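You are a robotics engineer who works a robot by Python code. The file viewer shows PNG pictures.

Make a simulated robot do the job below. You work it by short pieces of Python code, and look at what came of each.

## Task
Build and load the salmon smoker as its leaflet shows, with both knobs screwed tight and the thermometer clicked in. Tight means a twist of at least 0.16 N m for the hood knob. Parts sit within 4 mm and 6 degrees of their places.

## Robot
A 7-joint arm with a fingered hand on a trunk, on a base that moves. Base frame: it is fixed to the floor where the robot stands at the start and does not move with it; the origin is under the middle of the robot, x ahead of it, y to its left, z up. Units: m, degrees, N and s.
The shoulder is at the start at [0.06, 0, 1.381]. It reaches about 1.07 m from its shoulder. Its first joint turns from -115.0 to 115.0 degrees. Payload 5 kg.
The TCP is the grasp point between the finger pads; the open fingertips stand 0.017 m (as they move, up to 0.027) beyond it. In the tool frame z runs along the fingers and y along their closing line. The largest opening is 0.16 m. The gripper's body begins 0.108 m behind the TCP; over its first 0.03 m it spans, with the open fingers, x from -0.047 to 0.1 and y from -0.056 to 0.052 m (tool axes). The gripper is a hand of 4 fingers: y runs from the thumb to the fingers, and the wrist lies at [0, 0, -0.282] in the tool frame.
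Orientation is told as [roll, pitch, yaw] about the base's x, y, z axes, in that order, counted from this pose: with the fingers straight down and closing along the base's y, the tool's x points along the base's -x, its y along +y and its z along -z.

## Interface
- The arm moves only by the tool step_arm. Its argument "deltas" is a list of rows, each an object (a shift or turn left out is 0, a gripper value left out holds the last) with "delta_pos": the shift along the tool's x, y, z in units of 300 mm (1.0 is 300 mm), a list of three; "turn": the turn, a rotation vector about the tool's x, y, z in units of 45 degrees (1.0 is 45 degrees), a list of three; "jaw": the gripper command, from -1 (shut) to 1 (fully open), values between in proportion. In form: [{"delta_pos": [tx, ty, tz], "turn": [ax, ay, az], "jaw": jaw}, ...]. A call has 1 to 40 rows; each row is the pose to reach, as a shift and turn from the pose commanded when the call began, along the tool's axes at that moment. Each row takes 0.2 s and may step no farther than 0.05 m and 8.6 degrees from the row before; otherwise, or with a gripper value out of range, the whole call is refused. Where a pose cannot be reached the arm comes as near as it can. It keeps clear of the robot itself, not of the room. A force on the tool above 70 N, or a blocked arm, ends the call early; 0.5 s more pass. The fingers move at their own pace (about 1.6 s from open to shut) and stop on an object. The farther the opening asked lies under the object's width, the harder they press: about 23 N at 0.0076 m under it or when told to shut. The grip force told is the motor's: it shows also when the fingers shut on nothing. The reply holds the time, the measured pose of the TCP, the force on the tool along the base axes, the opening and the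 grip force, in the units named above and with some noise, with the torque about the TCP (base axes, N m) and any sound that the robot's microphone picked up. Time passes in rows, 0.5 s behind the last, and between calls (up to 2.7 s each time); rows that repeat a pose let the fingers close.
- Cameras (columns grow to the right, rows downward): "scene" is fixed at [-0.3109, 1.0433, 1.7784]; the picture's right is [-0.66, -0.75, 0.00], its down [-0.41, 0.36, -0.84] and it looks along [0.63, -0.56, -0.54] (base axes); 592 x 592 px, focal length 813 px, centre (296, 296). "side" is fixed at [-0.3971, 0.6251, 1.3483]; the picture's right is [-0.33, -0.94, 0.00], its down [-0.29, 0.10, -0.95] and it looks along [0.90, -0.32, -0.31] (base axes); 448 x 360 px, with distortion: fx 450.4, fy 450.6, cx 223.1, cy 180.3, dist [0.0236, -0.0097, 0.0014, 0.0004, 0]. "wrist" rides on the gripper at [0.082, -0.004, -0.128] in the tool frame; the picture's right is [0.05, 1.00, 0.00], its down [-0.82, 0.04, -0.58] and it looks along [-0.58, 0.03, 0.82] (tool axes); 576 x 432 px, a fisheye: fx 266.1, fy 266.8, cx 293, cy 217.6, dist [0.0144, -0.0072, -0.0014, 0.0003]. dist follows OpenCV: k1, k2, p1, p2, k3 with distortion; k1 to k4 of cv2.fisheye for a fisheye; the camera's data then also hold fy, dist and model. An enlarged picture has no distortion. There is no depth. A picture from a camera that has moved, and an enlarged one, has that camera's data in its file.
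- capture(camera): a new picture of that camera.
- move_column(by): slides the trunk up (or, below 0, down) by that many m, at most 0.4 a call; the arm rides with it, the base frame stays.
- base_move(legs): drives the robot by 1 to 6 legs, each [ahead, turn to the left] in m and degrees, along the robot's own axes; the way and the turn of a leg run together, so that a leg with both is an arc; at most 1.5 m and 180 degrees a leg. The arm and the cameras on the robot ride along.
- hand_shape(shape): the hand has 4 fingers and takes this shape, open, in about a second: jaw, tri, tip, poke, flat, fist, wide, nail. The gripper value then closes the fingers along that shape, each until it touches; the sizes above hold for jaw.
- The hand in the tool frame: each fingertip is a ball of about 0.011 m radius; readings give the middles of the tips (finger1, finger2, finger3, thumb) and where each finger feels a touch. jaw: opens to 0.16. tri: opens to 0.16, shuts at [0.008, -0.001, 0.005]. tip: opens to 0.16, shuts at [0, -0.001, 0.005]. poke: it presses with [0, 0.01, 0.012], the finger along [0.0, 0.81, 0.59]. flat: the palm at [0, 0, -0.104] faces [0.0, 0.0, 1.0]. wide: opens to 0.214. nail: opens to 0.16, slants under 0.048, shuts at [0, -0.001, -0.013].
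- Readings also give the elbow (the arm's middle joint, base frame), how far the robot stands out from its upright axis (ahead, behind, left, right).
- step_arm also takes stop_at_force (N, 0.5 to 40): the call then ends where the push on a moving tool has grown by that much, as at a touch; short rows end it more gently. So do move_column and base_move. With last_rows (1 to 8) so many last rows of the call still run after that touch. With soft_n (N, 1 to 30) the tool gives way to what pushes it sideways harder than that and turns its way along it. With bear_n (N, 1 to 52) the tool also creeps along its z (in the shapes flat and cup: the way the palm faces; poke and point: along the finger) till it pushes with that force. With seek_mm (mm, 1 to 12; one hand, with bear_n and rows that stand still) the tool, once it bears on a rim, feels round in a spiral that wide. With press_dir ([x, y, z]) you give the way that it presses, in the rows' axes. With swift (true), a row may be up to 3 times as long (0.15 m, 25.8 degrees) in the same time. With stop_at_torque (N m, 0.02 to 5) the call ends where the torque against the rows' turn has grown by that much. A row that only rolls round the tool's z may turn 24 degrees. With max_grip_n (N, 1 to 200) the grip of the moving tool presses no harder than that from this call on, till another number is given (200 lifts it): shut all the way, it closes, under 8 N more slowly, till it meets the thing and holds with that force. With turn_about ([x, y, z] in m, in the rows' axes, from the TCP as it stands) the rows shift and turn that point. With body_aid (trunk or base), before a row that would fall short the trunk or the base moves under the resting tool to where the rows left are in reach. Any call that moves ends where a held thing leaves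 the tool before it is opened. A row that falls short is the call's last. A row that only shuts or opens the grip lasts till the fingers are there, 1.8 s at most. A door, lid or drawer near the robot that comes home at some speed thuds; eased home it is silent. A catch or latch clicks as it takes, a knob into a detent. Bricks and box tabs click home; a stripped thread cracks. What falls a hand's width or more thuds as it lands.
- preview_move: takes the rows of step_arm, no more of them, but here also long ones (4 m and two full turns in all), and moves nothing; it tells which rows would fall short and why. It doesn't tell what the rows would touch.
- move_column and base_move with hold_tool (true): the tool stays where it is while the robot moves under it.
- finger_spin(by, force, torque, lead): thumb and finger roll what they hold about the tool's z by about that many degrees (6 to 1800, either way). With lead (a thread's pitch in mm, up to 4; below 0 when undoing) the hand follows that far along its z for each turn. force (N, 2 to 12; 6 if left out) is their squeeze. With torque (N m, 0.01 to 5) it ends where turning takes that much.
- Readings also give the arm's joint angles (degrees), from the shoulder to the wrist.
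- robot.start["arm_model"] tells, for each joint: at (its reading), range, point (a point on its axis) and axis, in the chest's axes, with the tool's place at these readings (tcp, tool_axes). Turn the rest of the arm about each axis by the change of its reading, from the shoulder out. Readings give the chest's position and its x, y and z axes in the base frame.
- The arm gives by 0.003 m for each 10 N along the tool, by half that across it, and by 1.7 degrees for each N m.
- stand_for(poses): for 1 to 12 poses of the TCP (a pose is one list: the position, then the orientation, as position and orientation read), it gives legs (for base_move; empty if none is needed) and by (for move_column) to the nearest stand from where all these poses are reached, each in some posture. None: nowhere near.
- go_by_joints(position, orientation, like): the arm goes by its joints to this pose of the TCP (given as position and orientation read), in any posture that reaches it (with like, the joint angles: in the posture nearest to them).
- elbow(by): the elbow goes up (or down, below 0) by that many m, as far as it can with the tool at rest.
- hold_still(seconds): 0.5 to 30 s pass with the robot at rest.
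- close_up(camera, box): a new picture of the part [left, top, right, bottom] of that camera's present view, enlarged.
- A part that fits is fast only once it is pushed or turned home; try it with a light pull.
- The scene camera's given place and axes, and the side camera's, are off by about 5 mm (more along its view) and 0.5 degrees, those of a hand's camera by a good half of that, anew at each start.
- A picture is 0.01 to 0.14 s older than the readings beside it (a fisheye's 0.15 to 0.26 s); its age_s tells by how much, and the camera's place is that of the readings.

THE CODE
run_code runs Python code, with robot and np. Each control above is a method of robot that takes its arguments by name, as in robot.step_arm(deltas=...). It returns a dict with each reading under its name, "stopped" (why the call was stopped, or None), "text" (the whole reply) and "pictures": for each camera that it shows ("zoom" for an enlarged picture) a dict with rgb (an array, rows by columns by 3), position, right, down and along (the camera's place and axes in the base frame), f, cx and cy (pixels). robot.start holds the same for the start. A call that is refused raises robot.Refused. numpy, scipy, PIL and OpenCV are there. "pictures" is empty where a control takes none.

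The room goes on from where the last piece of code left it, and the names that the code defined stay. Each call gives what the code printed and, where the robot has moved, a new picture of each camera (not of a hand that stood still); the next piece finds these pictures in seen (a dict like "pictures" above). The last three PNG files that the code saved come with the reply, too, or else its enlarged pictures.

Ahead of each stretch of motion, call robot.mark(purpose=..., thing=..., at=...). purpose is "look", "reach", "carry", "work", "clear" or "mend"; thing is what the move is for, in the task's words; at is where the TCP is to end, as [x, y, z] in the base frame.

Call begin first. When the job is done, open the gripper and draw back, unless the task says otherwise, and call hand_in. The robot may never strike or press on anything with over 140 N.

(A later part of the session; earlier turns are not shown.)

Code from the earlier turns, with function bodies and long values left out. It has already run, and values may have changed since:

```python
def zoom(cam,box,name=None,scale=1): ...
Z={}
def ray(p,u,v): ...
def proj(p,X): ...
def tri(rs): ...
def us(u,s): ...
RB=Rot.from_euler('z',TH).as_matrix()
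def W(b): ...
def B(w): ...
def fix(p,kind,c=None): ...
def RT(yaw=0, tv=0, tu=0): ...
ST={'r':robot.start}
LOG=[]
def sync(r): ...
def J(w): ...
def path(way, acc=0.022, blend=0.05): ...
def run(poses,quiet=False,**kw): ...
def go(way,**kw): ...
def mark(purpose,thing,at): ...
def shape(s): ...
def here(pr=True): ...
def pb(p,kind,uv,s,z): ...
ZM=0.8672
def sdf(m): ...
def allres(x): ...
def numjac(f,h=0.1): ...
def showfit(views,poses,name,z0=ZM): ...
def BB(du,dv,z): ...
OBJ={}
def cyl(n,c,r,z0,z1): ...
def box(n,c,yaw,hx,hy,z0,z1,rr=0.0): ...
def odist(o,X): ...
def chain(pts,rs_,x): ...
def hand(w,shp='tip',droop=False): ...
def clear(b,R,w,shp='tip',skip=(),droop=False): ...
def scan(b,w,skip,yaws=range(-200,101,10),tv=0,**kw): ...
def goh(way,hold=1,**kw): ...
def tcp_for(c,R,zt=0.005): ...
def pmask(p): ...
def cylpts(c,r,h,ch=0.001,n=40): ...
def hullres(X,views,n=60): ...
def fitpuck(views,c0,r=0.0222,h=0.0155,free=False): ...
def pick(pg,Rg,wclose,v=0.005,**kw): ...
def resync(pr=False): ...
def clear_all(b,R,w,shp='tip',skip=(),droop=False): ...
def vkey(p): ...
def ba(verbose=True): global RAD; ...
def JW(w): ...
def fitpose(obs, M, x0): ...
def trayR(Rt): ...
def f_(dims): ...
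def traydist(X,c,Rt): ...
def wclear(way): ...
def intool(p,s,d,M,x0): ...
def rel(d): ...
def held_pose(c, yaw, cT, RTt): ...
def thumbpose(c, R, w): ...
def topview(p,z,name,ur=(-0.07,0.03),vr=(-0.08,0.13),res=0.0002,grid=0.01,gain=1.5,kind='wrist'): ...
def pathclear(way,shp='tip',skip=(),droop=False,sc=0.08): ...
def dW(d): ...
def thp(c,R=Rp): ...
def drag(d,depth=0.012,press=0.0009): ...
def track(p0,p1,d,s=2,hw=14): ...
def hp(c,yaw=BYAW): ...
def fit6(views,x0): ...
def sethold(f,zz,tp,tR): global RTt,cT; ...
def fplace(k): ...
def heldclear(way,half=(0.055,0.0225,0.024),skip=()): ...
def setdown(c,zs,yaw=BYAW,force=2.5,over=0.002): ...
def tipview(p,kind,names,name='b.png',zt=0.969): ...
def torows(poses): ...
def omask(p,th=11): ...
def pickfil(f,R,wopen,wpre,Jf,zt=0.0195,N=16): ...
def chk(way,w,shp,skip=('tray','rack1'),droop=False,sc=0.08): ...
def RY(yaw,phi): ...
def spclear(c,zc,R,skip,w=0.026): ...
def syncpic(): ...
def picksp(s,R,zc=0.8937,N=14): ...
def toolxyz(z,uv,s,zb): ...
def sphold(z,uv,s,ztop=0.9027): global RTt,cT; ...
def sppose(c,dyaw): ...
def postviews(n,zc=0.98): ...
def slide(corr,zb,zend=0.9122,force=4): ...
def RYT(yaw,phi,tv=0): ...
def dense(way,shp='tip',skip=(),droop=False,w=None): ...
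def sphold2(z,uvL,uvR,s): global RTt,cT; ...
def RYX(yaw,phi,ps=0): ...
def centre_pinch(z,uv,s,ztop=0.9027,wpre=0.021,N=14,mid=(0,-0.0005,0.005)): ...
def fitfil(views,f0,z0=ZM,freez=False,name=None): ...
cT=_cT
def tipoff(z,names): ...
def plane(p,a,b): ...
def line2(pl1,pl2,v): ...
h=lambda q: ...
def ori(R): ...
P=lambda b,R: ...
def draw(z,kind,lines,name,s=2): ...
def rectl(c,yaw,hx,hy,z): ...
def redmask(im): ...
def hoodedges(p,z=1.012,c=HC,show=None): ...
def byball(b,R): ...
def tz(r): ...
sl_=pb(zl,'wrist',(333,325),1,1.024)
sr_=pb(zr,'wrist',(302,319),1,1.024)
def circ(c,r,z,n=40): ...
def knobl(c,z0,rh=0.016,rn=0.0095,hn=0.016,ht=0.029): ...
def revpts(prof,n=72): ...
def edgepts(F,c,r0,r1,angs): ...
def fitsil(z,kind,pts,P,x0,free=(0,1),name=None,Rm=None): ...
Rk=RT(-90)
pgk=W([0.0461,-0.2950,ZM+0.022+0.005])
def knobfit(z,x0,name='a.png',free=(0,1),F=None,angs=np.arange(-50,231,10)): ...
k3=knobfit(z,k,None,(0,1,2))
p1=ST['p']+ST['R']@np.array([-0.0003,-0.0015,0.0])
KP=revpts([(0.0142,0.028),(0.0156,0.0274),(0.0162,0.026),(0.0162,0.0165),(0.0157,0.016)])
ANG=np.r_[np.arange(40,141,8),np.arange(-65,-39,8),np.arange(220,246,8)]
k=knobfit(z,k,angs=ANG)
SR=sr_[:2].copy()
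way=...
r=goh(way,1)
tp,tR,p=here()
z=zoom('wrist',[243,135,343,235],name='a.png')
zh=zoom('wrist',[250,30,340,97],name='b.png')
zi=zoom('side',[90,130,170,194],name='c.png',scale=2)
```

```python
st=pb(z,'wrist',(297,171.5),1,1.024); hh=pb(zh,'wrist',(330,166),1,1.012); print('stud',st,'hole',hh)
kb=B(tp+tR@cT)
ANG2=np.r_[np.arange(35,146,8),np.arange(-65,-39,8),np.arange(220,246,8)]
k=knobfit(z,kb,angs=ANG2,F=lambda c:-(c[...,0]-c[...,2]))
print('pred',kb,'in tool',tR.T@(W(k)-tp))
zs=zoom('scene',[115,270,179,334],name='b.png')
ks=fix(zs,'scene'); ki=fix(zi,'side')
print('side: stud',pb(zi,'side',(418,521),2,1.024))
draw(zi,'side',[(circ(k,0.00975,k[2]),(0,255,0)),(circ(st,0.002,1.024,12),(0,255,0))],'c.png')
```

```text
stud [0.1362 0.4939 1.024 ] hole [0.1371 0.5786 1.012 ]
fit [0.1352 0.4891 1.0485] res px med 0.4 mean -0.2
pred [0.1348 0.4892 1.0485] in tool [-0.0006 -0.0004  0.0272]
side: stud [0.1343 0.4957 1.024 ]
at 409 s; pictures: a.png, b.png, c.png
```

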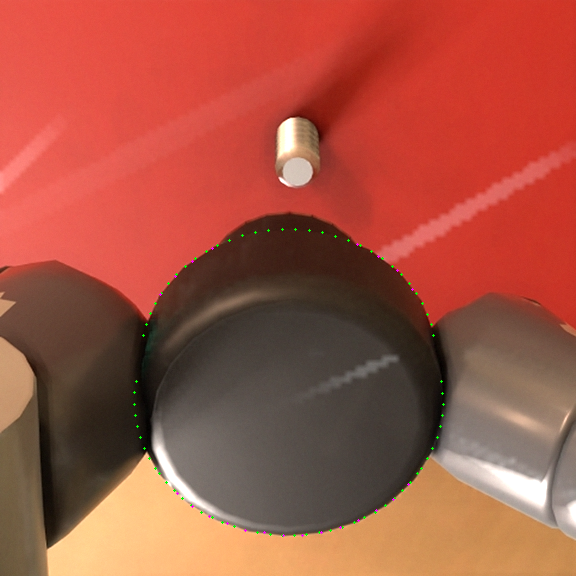

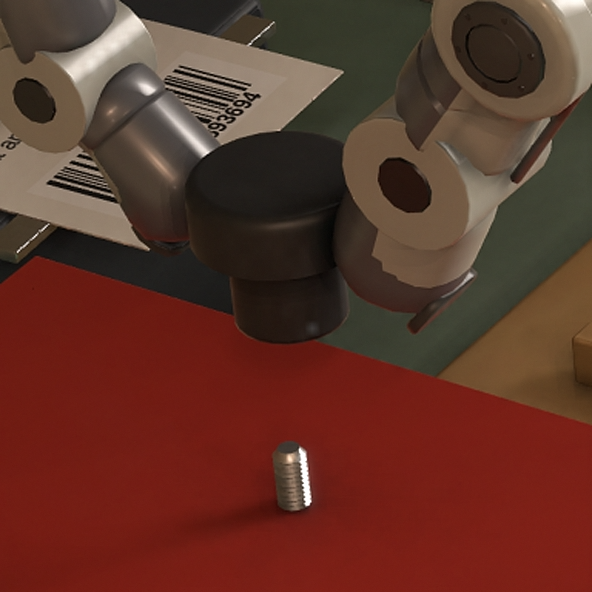

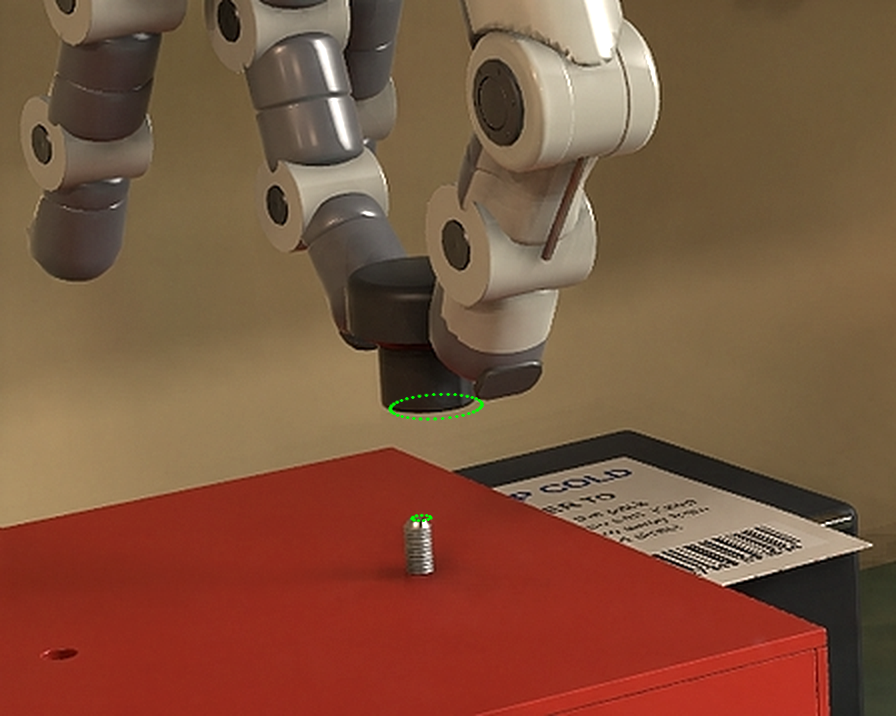

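```python
Xk,e=tri([ray(ks,292,313.5),ray(ki,us(427,2),us(400,2))]); Xs,e2=tri([ray(ks,290,448),ray(ki,us(418,2),us(521,2))]); print(B(Xk),e,B(Xs),e2,B(Xk)-B(Xs))
print('wrist says',k-st)
print('angle between views',np.degrees(np.arccos(ray(ks,292,313)[1]@ray(ki,213,200)[1])), RB.T@ray(ks,292,313)[1],RB.T@ray(ki,213,200)[1])
```

```text
[0.1339 0.492  1.0506] [9.651226654432886e-05, 9.65122665442078e-05] [0.1351 0.4953 1.0237] [5.4554746425528176e-06, 5.45547464246699e-06] [-0.0012 -0.0033  0.0269]
wrist says [-0.001  -0.0048  0.0245]
angle between views 26.403196001250116 [ 0.5176 -0.6605 -0.5439] [ 0.8349 -0.48   -0.2693]
at 409 s; pictures: none, as the robot has not moved
```

```python
resync()
r=goh([dict(p=ST['p']+dW([0.0011,0.0034,-0.022]),R=RT(-90),v=0.008)],1)
tp,tR,p=here()
zs=zoom('scene',[122,290,170,338],name='b.png'); zi=zoom('side',[100,150,160,198],name='c.png',scale=2)
```

```text
t 410.2 B [0.1352 0.4928 1.0543] yaw -90.1 z [-0.002  0.003 -1.   ] F [0.5, -0.2, -0.2] T [0.04, -0.01, -0.04] w 0.0273 gf 11.9 stop None
   q [-0.7, 45.0, -12.6, 71.2, -11.5, 76.5, 1.9] elb [-0.2   0.34  1.47] chestz 1.2208 ['touch: [-, [0.0008, 0.0149, 0.0069], -, [0.0007, -0.0159, 0.0059]]', "joints allow a turn about the tool's z of: [250.0, -190.0]", 'stops so far: 1']
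actual B [0.1345 0.4938 1.0527] yaw -89.93 z [-0.0029  0.0006 -1.    ]  cmd [0.1368 0.4934 1.0537]
at 410 s; pictures: scene, wrist, side, b.png, c.png
```

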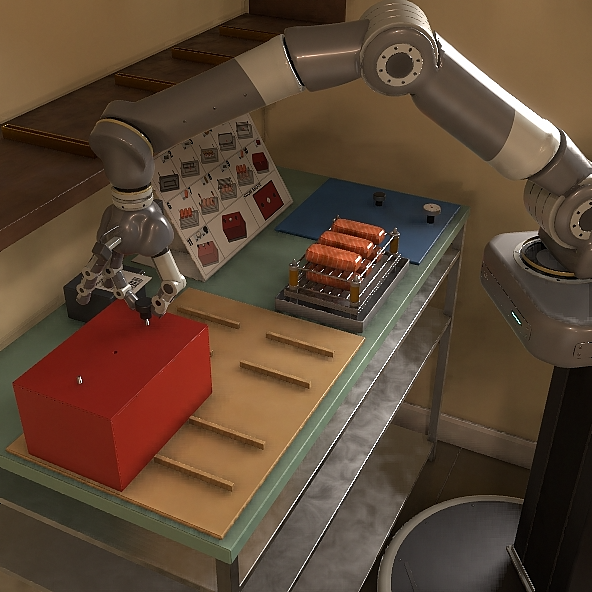

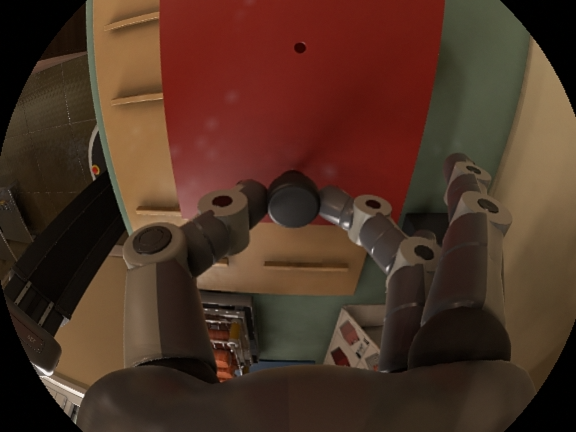

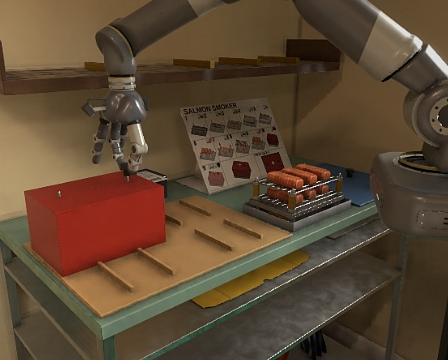

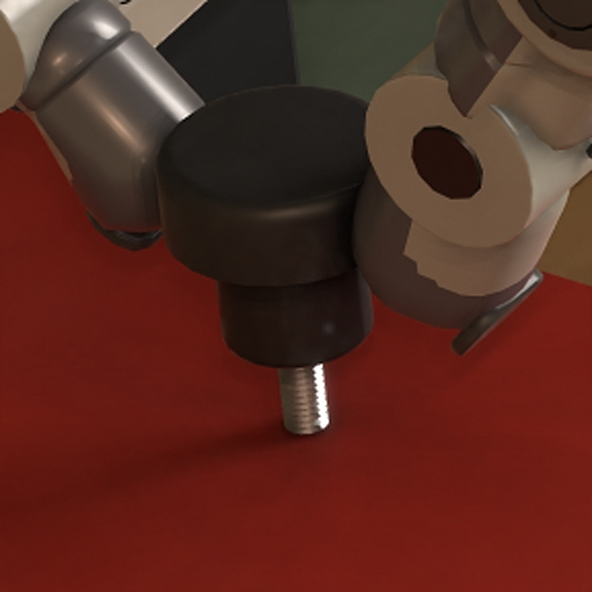

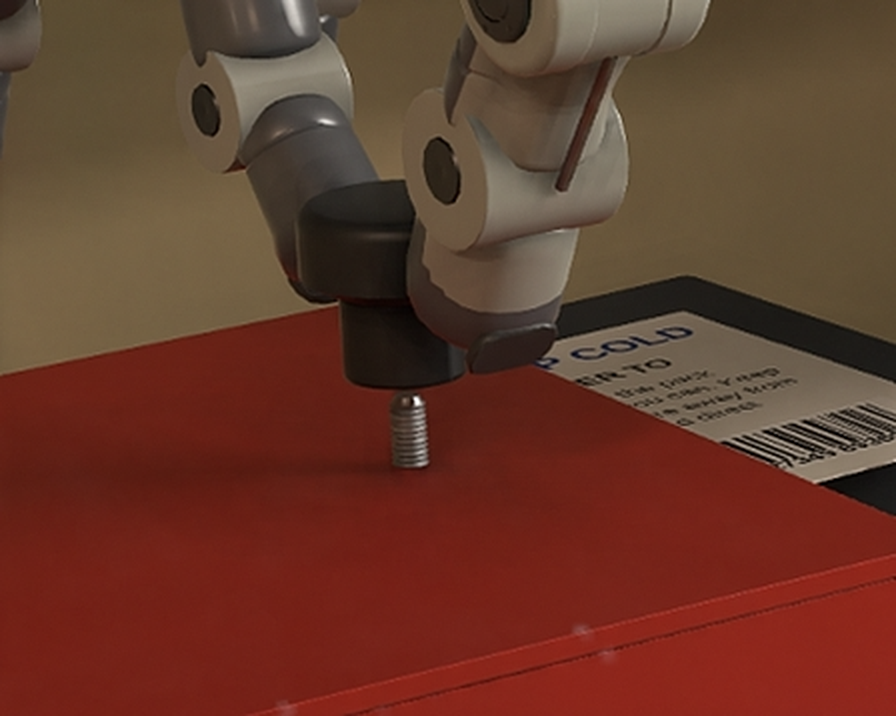

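```python
mark('work','first knob',ST['p']+[0,0,-0.008])
r=go([dict(p=ST['p']+dW([-0.0005,-0.0004,-0.011]),v=0.002)],stop_at_force=3)
tp,tR,p=here(); print(r.get('touch'))
zs=zoom('scene',[122,290,170,338],name='b.png'); zi=zoom('side',[100,150,160,198],name='c.png',scale=2)
```

```text
t 411.9 B [0.1357 0.4939 1.0419] yaw -90.1 z [-0.002  0.003 -1.   ] F [1.2, -0.4, -1.1] T [-0.01, -0.03, -0.02] w 0.0272 gf 12.3 stop None
   q [-0.6, 45.5, -12.5, 72.1, -10.8, 74.7, 2.4] elb [-0.2   0.34  1.46] chestz 1.2208 ['touch: [-, [0.0021, 0.0151, 0.0071], -, [0.0009, -0.0164, 0.0055]]', "joints allow a turn about the tool's z of: [240.0, -190.0]", 'stops so far: 1']
actual B [0.1341 0.4928 1.0426] yaw -90.04 z [-0.0015  0.0018 -1.    ]  cmd [0.1363 0.493  1.0427]
[None, [0.0021, 0.0151, 0.0071], None, [0.0009, -0.0164, 0.0055]]
at 412 s; pictures: scene, wrist, side, b.png, c.png
```

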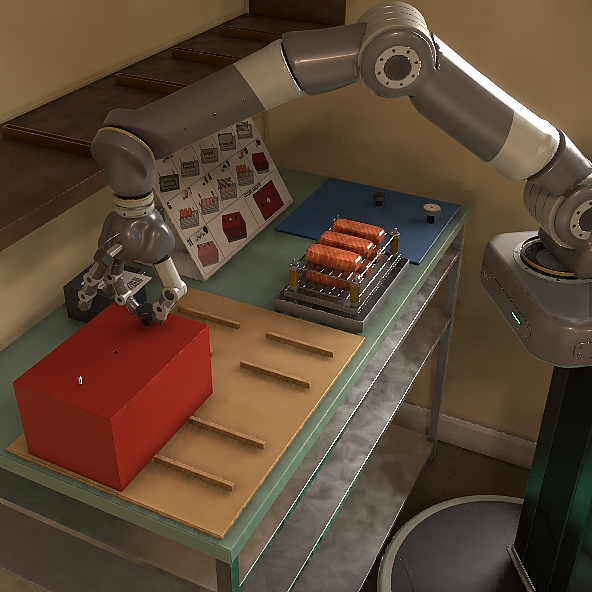

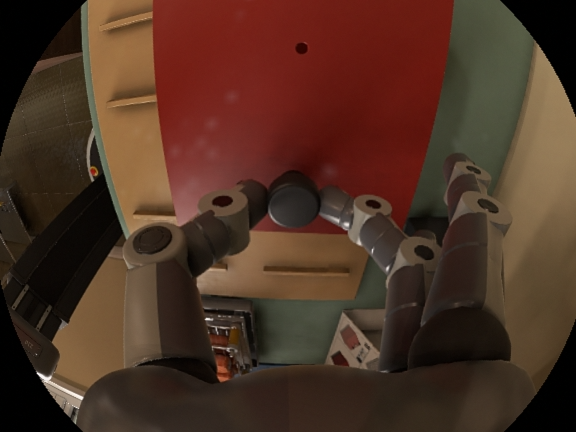

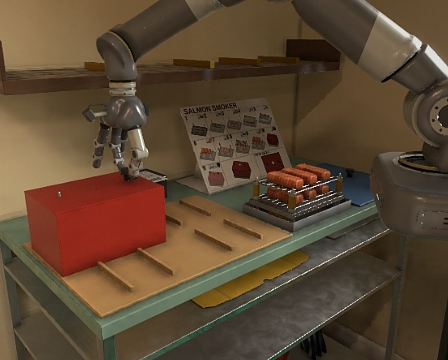

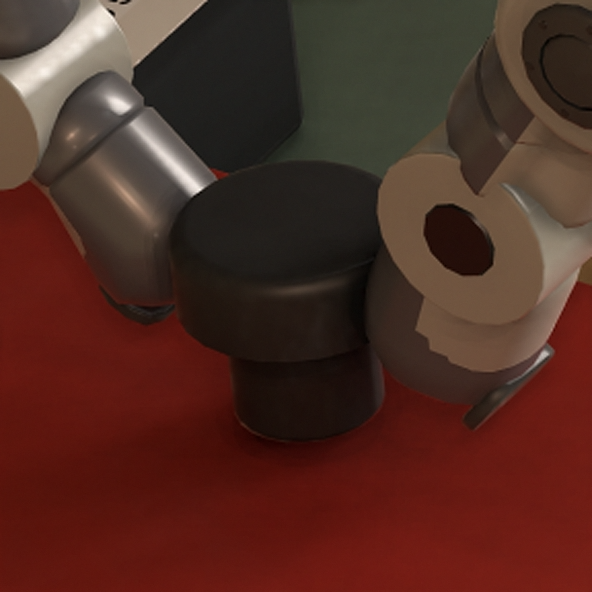

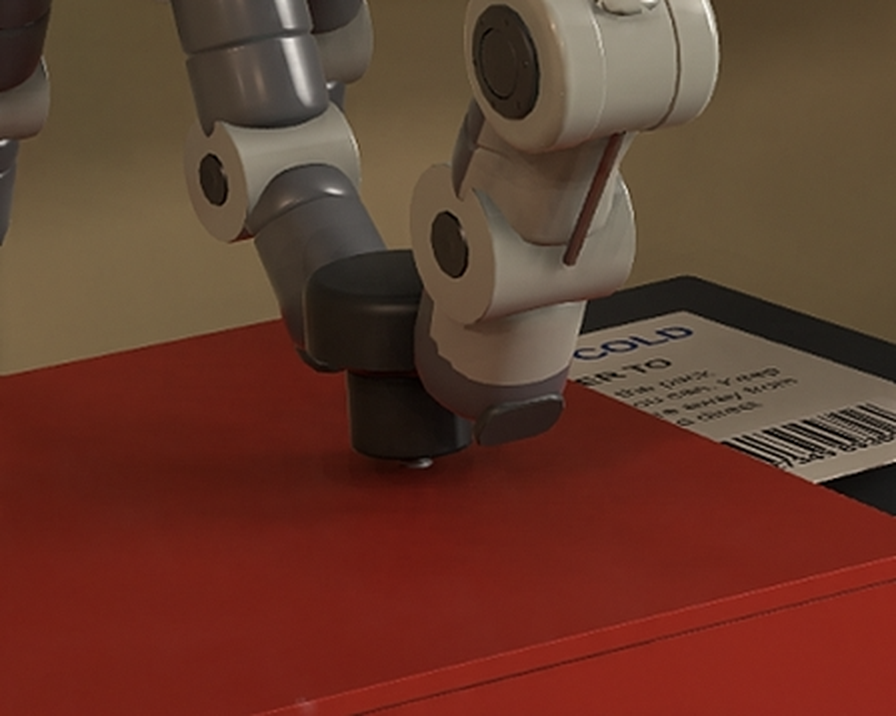

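```python
r=go([dict(p=ST['p']+dW([0,0,-0.005]),v=0.0015)],stop_at_force=3)
tp,tR,p=here(); print(r.get('touch'))
zi=zoom('side',[100,150,160,198],name='c.png',scale=2)
```

```text
t 413.1 B [0.1359 0.4938 1.0418] yaw -90.1 z [-0.002  0.003 -1.   ] F [-0.5, -0.3, 2.1] T [0.02, 0.0, -0.04] w 0.0273 gf 12.2 stop stopped in row 4: the force on the tool changed by as much as was asked; the commanded pose now lies on the row's line, as far along as the tool got
   q [-0.6, 45.6, -12.4, 72.0, -10.8, 74.8, 2.4] elb [-0.2   0.34  1.46] chestz 1.2208 ['touch: [-, [0.0013, 0.0151, 0.0064], -, [0.0012, -0.0164, 0.0043]]', "joints allow a turn about the tool's z of: [240.0, -190.0]", 'stops so far: 1', "stopped in row 4: the force on the tool changed by as much as was asked; the commanded pose now lies on the row's line, as far along as the tool got"]
actual B [0.1342 0.4926 1.0424] yaw -90.04 z [-0.0015  0.0021 -1.    ]  cmd [0.1359 0.4938 1.0418]
[None, [0.0013, 0.0151, 0.0064], None, [0.0012, -0.0164, 0.0043]]
at 413 s; pictures: scene, wrist, side, c.png
```

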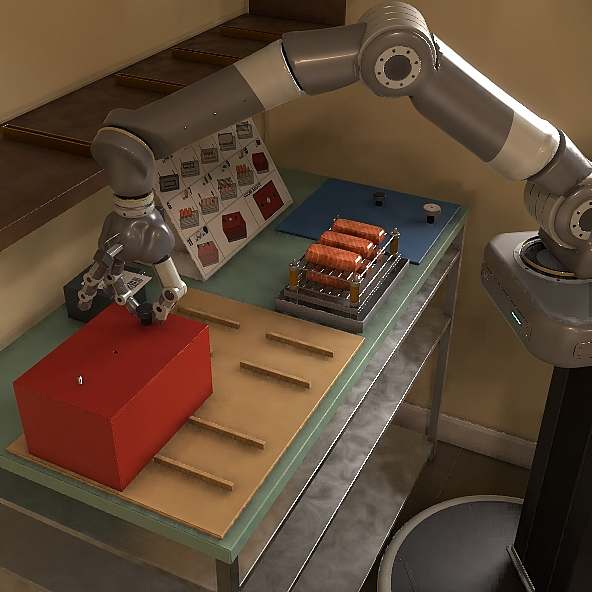

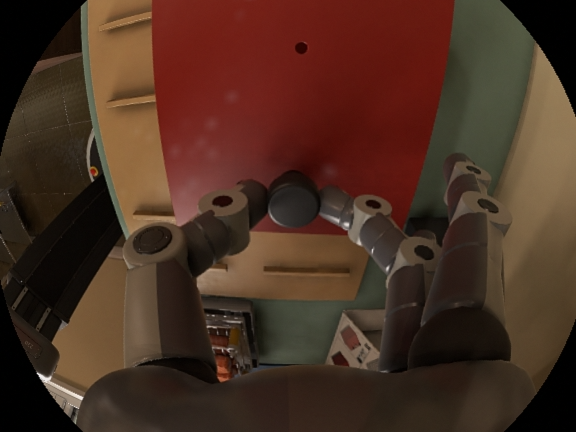

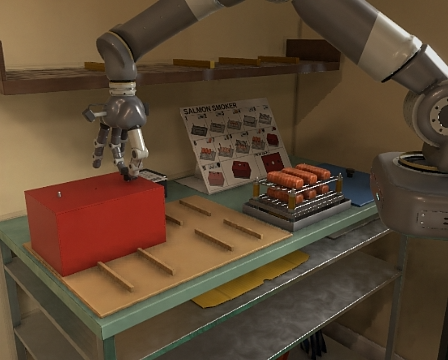

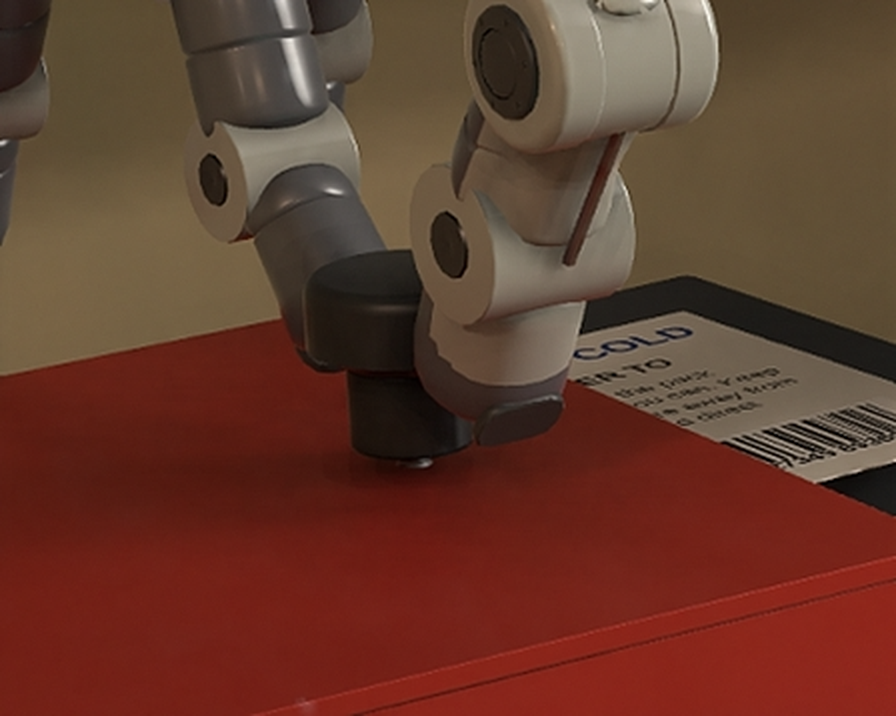

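```python
r=robot.finger_spin(by=450,force=6,torque=0.05,lead=1.0); LOG.append(r); print(r['text']); ST['r']=r
sync(r)
zi=zoom('side',[100,150,160,198],name='c.png',scale=2); zs=zoom('scene',[122,290,170,338],name='b.png')
```

```text
clock: 443.2
position: [0.6671, 0.4937, 1.0409]
orientation: [0.3, 0.3, -157.4]
contact_force: [-0.7, -0.3, -0.6]
mean force: [0.14, -0.29, 0.21]
ft_torque: [0.0, -0.05, 0.0]
grip_width: 0.037
gripper_force: 0.1
shape: tip
fingertips: [[0.0304, 0.1226, -0.0128], [-0.0008, 0.0297, 0.0073], [-0.0298, 0.1253, -0.0149], [0.0006, -0.0312, 0.0036]]
joint angles: [-24.0, 58.7, -57.8, 71.9, 22.5, 88.0, 67.6]
elbow: [0.3313, 0.2996, 1.4037]
trunk travel left (down, up): [-0.83, 0.16]
robot x, y, heading: [0.223, -0.0899, 58.6]
stands out: [0.821, 0.302, 0.345, 0.345]
chest position: [0.2223, -0.0876, 1.2208]
chest axes: [[0.5215, 0.8532, -0.0001], [-0.8532, 0.5215, -0.0001], [0.0, 0.0001, 1.0]]
stops so far: 1
fingers rolled: 450.0
strokes: 4
at 443 s; pictures: scene, wrist, side, c.png, b.png
```

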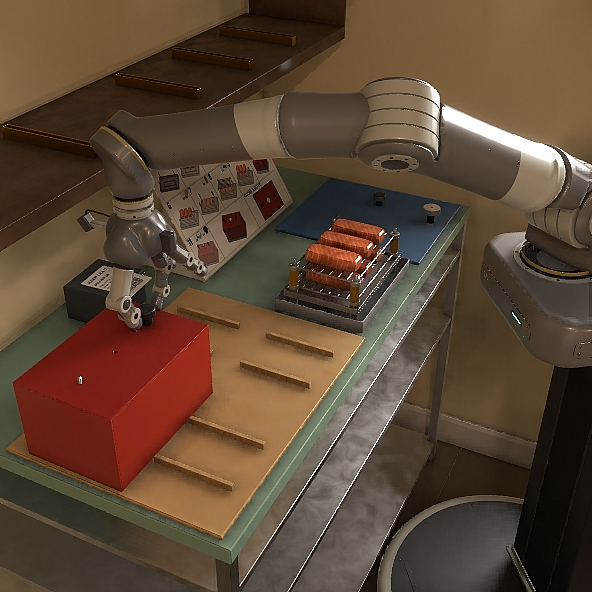

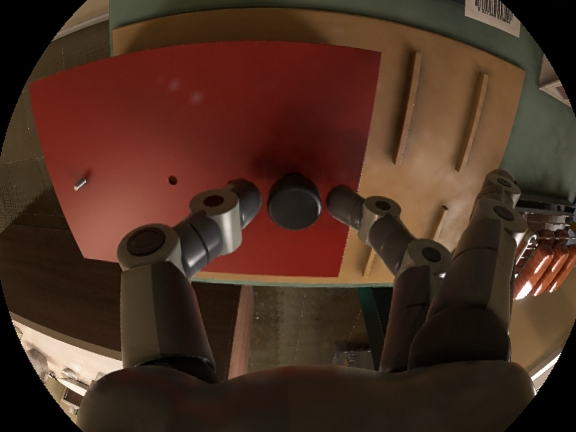

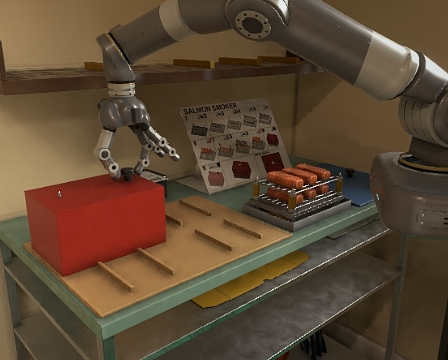

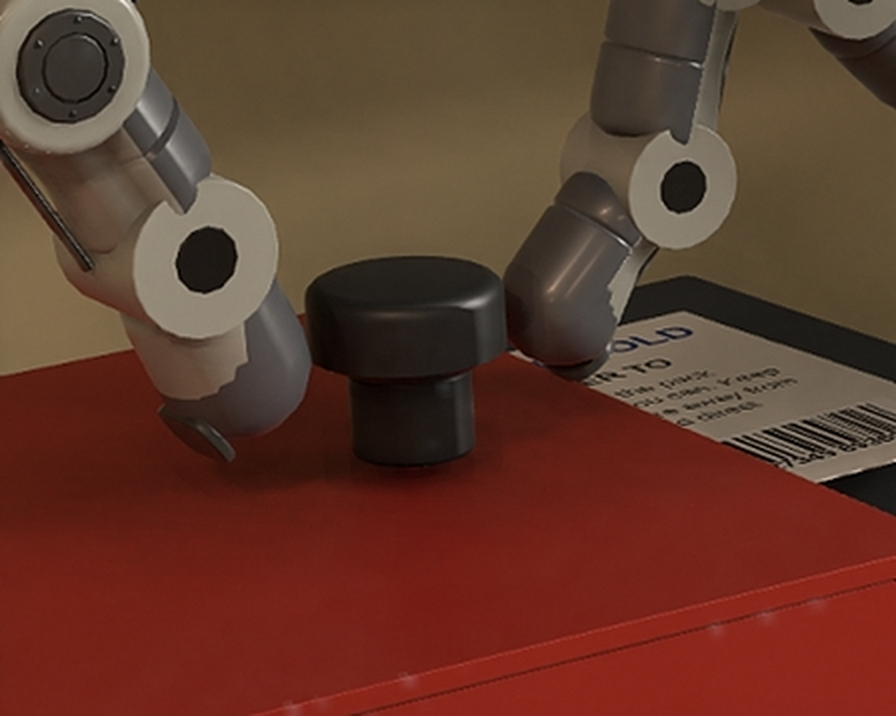

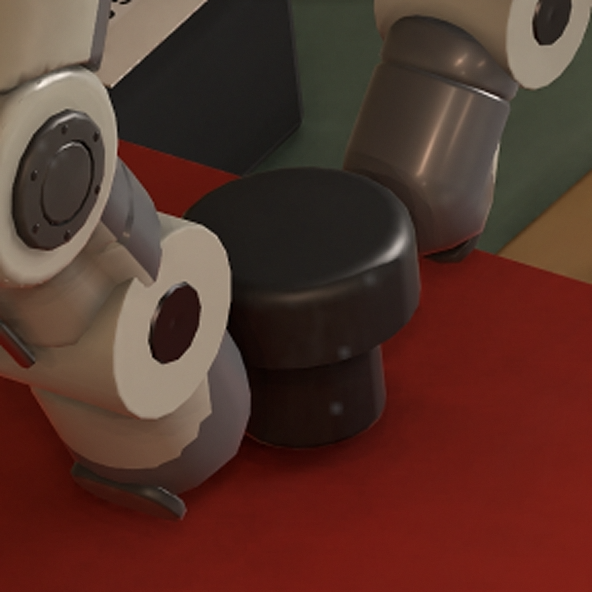

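```python
tp,tR,p=here()
z=zoom('wrist',[243,150,343,250])
k=knobfit(z,[0.135,0.494,1.014],angs=np.r_[np.arange(0,181,10),np.arange(-60,0,10),np.arange(190,241,10)],F=lambda c:-(c[...,0]-c[...,2]))
zh=zoom('wrist',[130,148,220,215],name='b.png')
E=hoodedges(p,c=np.array([0.136,0.5792]))
for k_,v in E.items(): print(k_,np.round(v,4).tolist())
PHI=28; RC=RT(-180.5,0,PHI); TB=np.array([0,-0.024,0.004])
pc=W([k[0]+0.0002,k[1]+0.0162+0.0107,1.012+0.0155])-RC@TB; print('clamp TCP',B(pc))
way=[dict(p=pc+dW([0,-0.003,0.008]),R=RC,jaw=J(0.145),v=0.015)]
print(robot.preview_move(deltas=torows(path(way)))['text'][:200])
```

```text
actual B [0.1345 0.4947 1.0407] yaw 179.99 z [ 0.004  -0.0062 -1.    ]  cmd [0.1364 0.4958 1.0409]
fit [0.1328 0.4943 1.014 ] res px med 0.7 mean -0.7
N [[0.0441, 0.4592], [0.0448, 0.4792], [0.0449, 0.4992], [0.0452, 0.5192], [0.0452, 0.5392], [0.0453, 0.5592], [0.0415, 0.5792], [0.0498, 0.5992], [0.0432, 0.6792], [0.0463, 0.6992]]
F [[0.2235, 0.4592], [0.224, 0.4792], [0.2244, 0.4992], [0.2248, 0.5192], [0.2244, 0.5392], [0.2251, 0.5592], [0.2253, 0.5792], [0.2257, 0.5992], [0.2259, 0.6192], [0.2261, 0.6392], [0.2263, 0.6592], [0.2266, 0.6792], [0.2267, 0.6992]]
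R [[0.056, 0.4516], [0.076, 0.4515], [0.096, 0.4511], [0.116, 0.4444], [0.136, 0.4509], [0.156, 0.4503], [0.176, 0.4497], [0.196, 0.4492], [0.216, 0.4489]]
L [[0.056, 0.7119], [0.076, 0.7114], [0.096, 0.7135], [0.116, 0.7128], [0.136, 0.7115], [0.156, 0.7098], [0.176, 0.7095], [0.196, 0.7089], [0.216, 0.7084]]
clamp TCP [0.1327 0.4981 1.0198]
every row is in reach
fingertips at the last pose, as now bent (base frame): [[0.735, 0.395, 0.981], [0.673, 0.468, 1.008], [0.68, 0.37, 0.982], [0.653, 0.517, 1.039]]
at 443 s; pictures: scene, wrist, side, a.png, b.png
```

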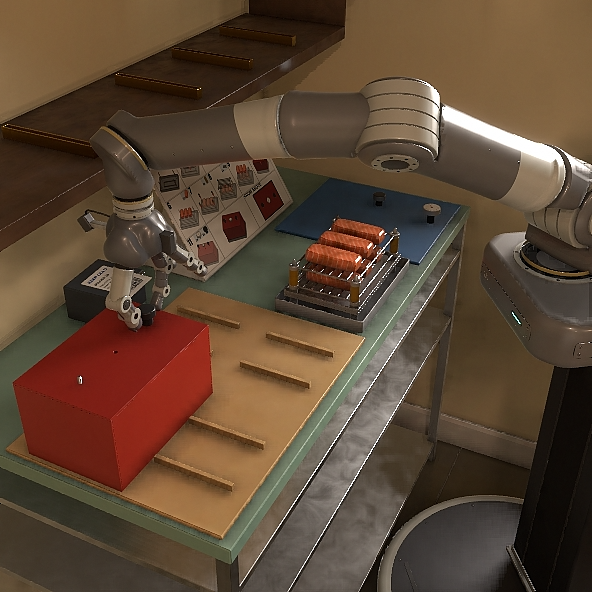

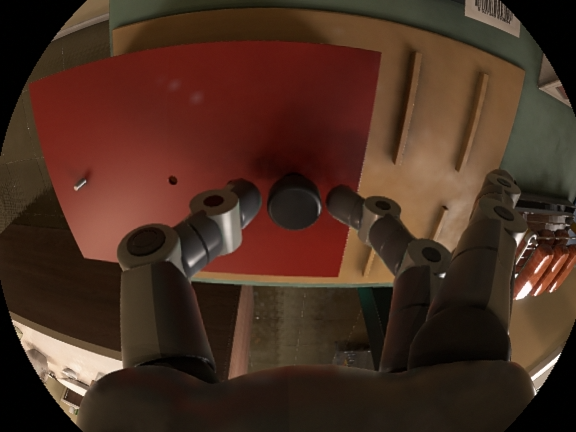

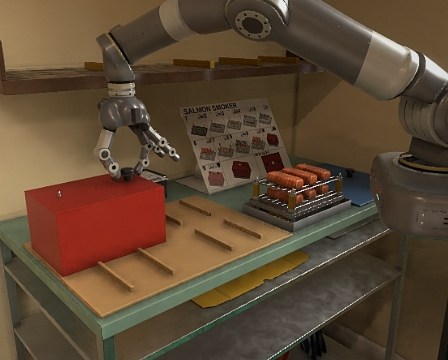

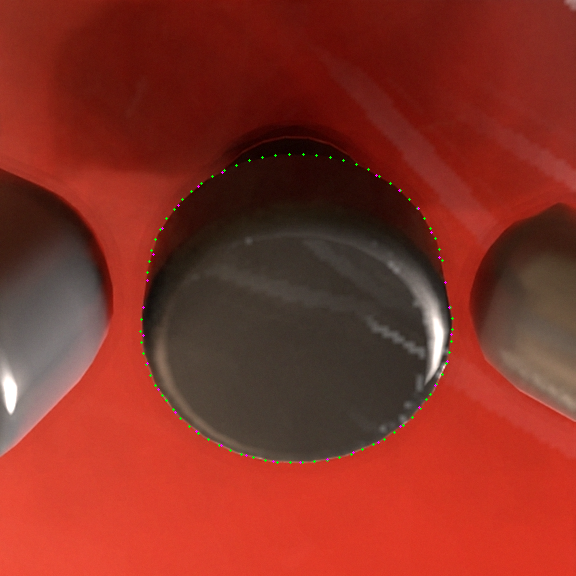

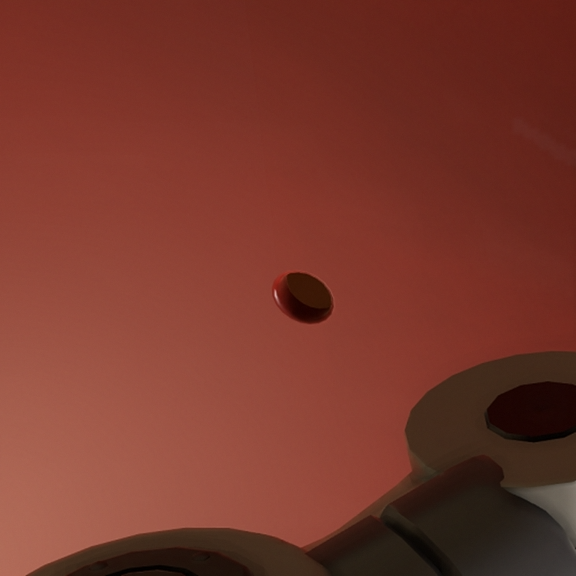

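```python
KP=revpts([(0.014,0.028),(0.0154,0.0274),(0.016,0.026),(0.016,0.0165),(0.0155,0.016)])
for z0 in (1.014,):
    draw(zi,'side',knobl([0.1351,0.4953],z0,0.016,0.00975,0.016,0.028),'a.png'); draw(zs,'scene',knobl([0.1351,0.4953],z0,0.016,0.00975,0.016,0.028),'b.png')
k3=knobfit(z,k,None,(0,1,2),angs=np.r_[np.arange(0,181,10),np.arange(-60,0,10),np.arange(190,241,10)],F=lambda c:-(c[...,0]-c[...,2]))
print('hole',pb(zh,'wrist',(303,297.5),1,1.012))
```

```text
fit [0.1332 0.4943 1.0148] res px med 0.4 mean 0.1
hole [0.1347 0.5797 1.012 ]
at 443 s; pictures: a.png, b.png
```

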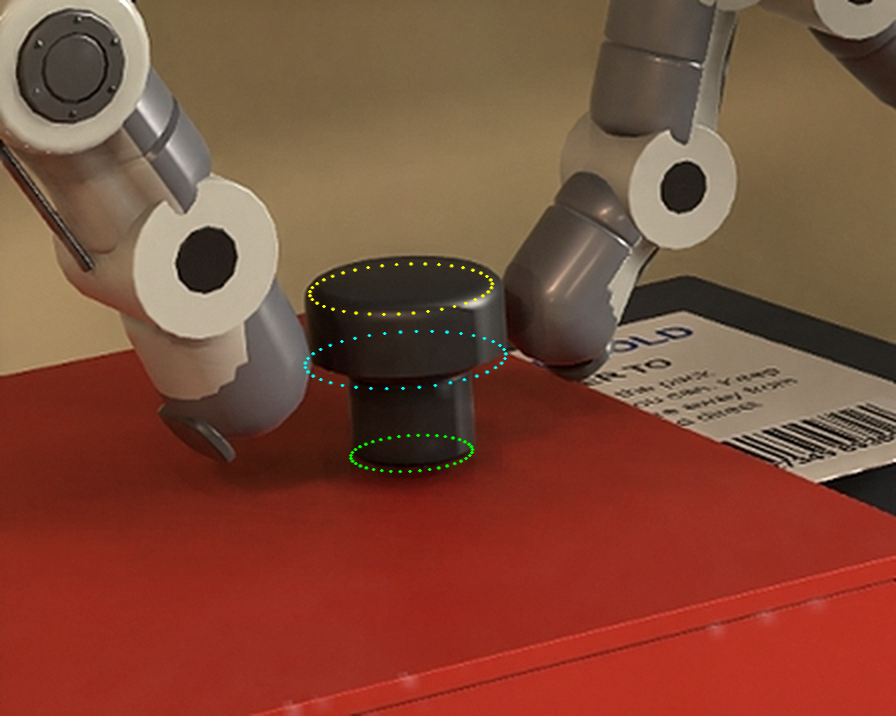

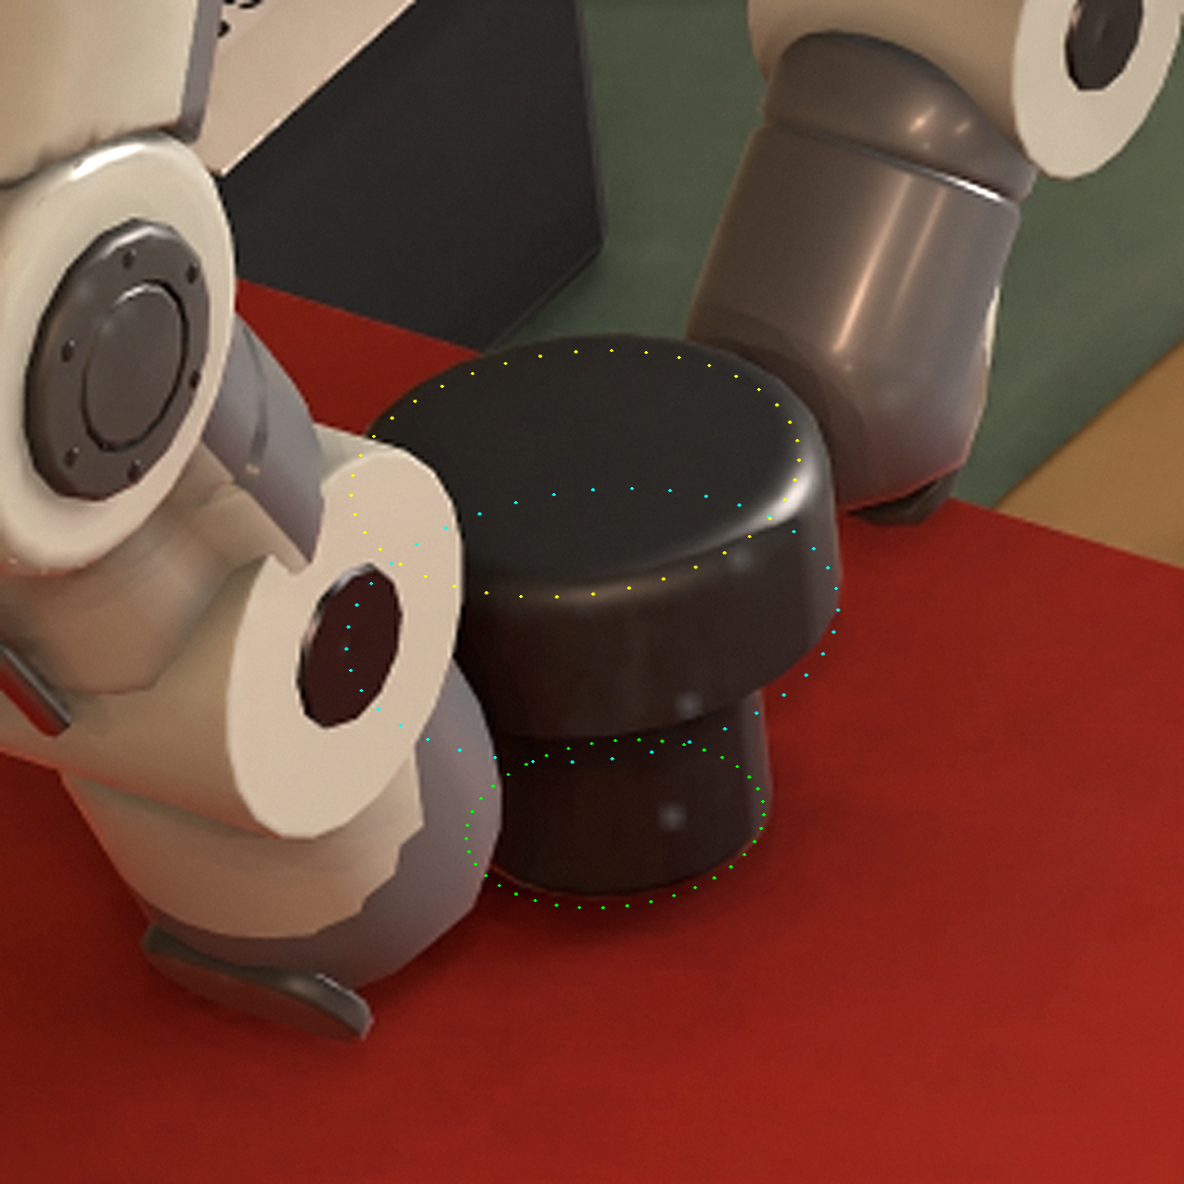

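```python
KR=np.array([0.1338,0.4943])
pc=W([KR[0]+0.0002,KR[1]+0.016+0.0105,1.012+0.0162])-RC@TB; print(B(pc))
mark('reach','hood',pc)
shape('jaw'); resync()
r=goh([dict(p=pc+dW([0,-0.003,0.006]),R=RC,jaw=J(0.142),v=0.015,b=0.002),dict(p=pc,v=0.003)],1)
tp,tR,p=here(); print(r['fingertips'],r.get('touch'),[B(tp+tR@np.array(t)) for t in r['fingertips']])
z=zoom('wrist',[243,130,363,250])
k3=knobfit(z,[*KR,1.0152],angs=np.r_[np.arange(0,181,10),np.arange(-60,0,10),np.arange(190,241,10)],F=lambda c:-(c[...,0]-c[...,2]))
print('knob in tool',tR.T@(W(k3+[0,0,0.016])-tp))
zi=zoom('side',[80,120,200,216],name='c.png',scale=2)
```

```text
[0.1338 0.4977 1.0205]
None 0.159 [[0.0307, 0.0916, 0.0063], [0.0002, 0.089, 0.0074], [-0.0295, 0.0923, 0.006], [-0.0002, -0.0899, 0.0064]]
t 447.2 B [0.1332 0.4966 1.0204] yaw 179.4 z [-0.001  0.469 -0.883] F [0.0, -0.1, -0.1] T [-0.02, -0.02, 0.0] w 0.1413 gf 0.1 stop None
   q [-12.4, 50.4, -45.0, 87.5, 48.0, 78.2, 46.9] elb [-0.22  0.39  1.45] chestz 1.2208 ["joints allow a turn about the tool's z of: [140.0, -290.0]", 'stops so far: 1']
actual B [0.1334 0.4987 1.0199] yaw 179.38 z [-0.0042  0.4708 -0.8822]  cmd [0.1338 0.4977 1.0205]
[[0.03, 0.0821, 0.0065], [-0.0002, 0.0819, 0.0056], [-0.03, 0.0814, 0.0062], [0.0002, -0.0839, 0.0039]] None [array([0.1626, 0.4292, 0.9753]), array([0.1324, 0.4291, 0.9764]), array([0.1026, 0.43  , 0.9764]), array([0.1344, 0.5746, 1.056 ])]
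fit [0.1364 0.4954 1.0152] res px med 1.3 mean -1.3
knob in tool [ 0.0029 -0.0024 -0.0115]
at 447 s; pictures: scene, wrist, side, a.png, c.png
```

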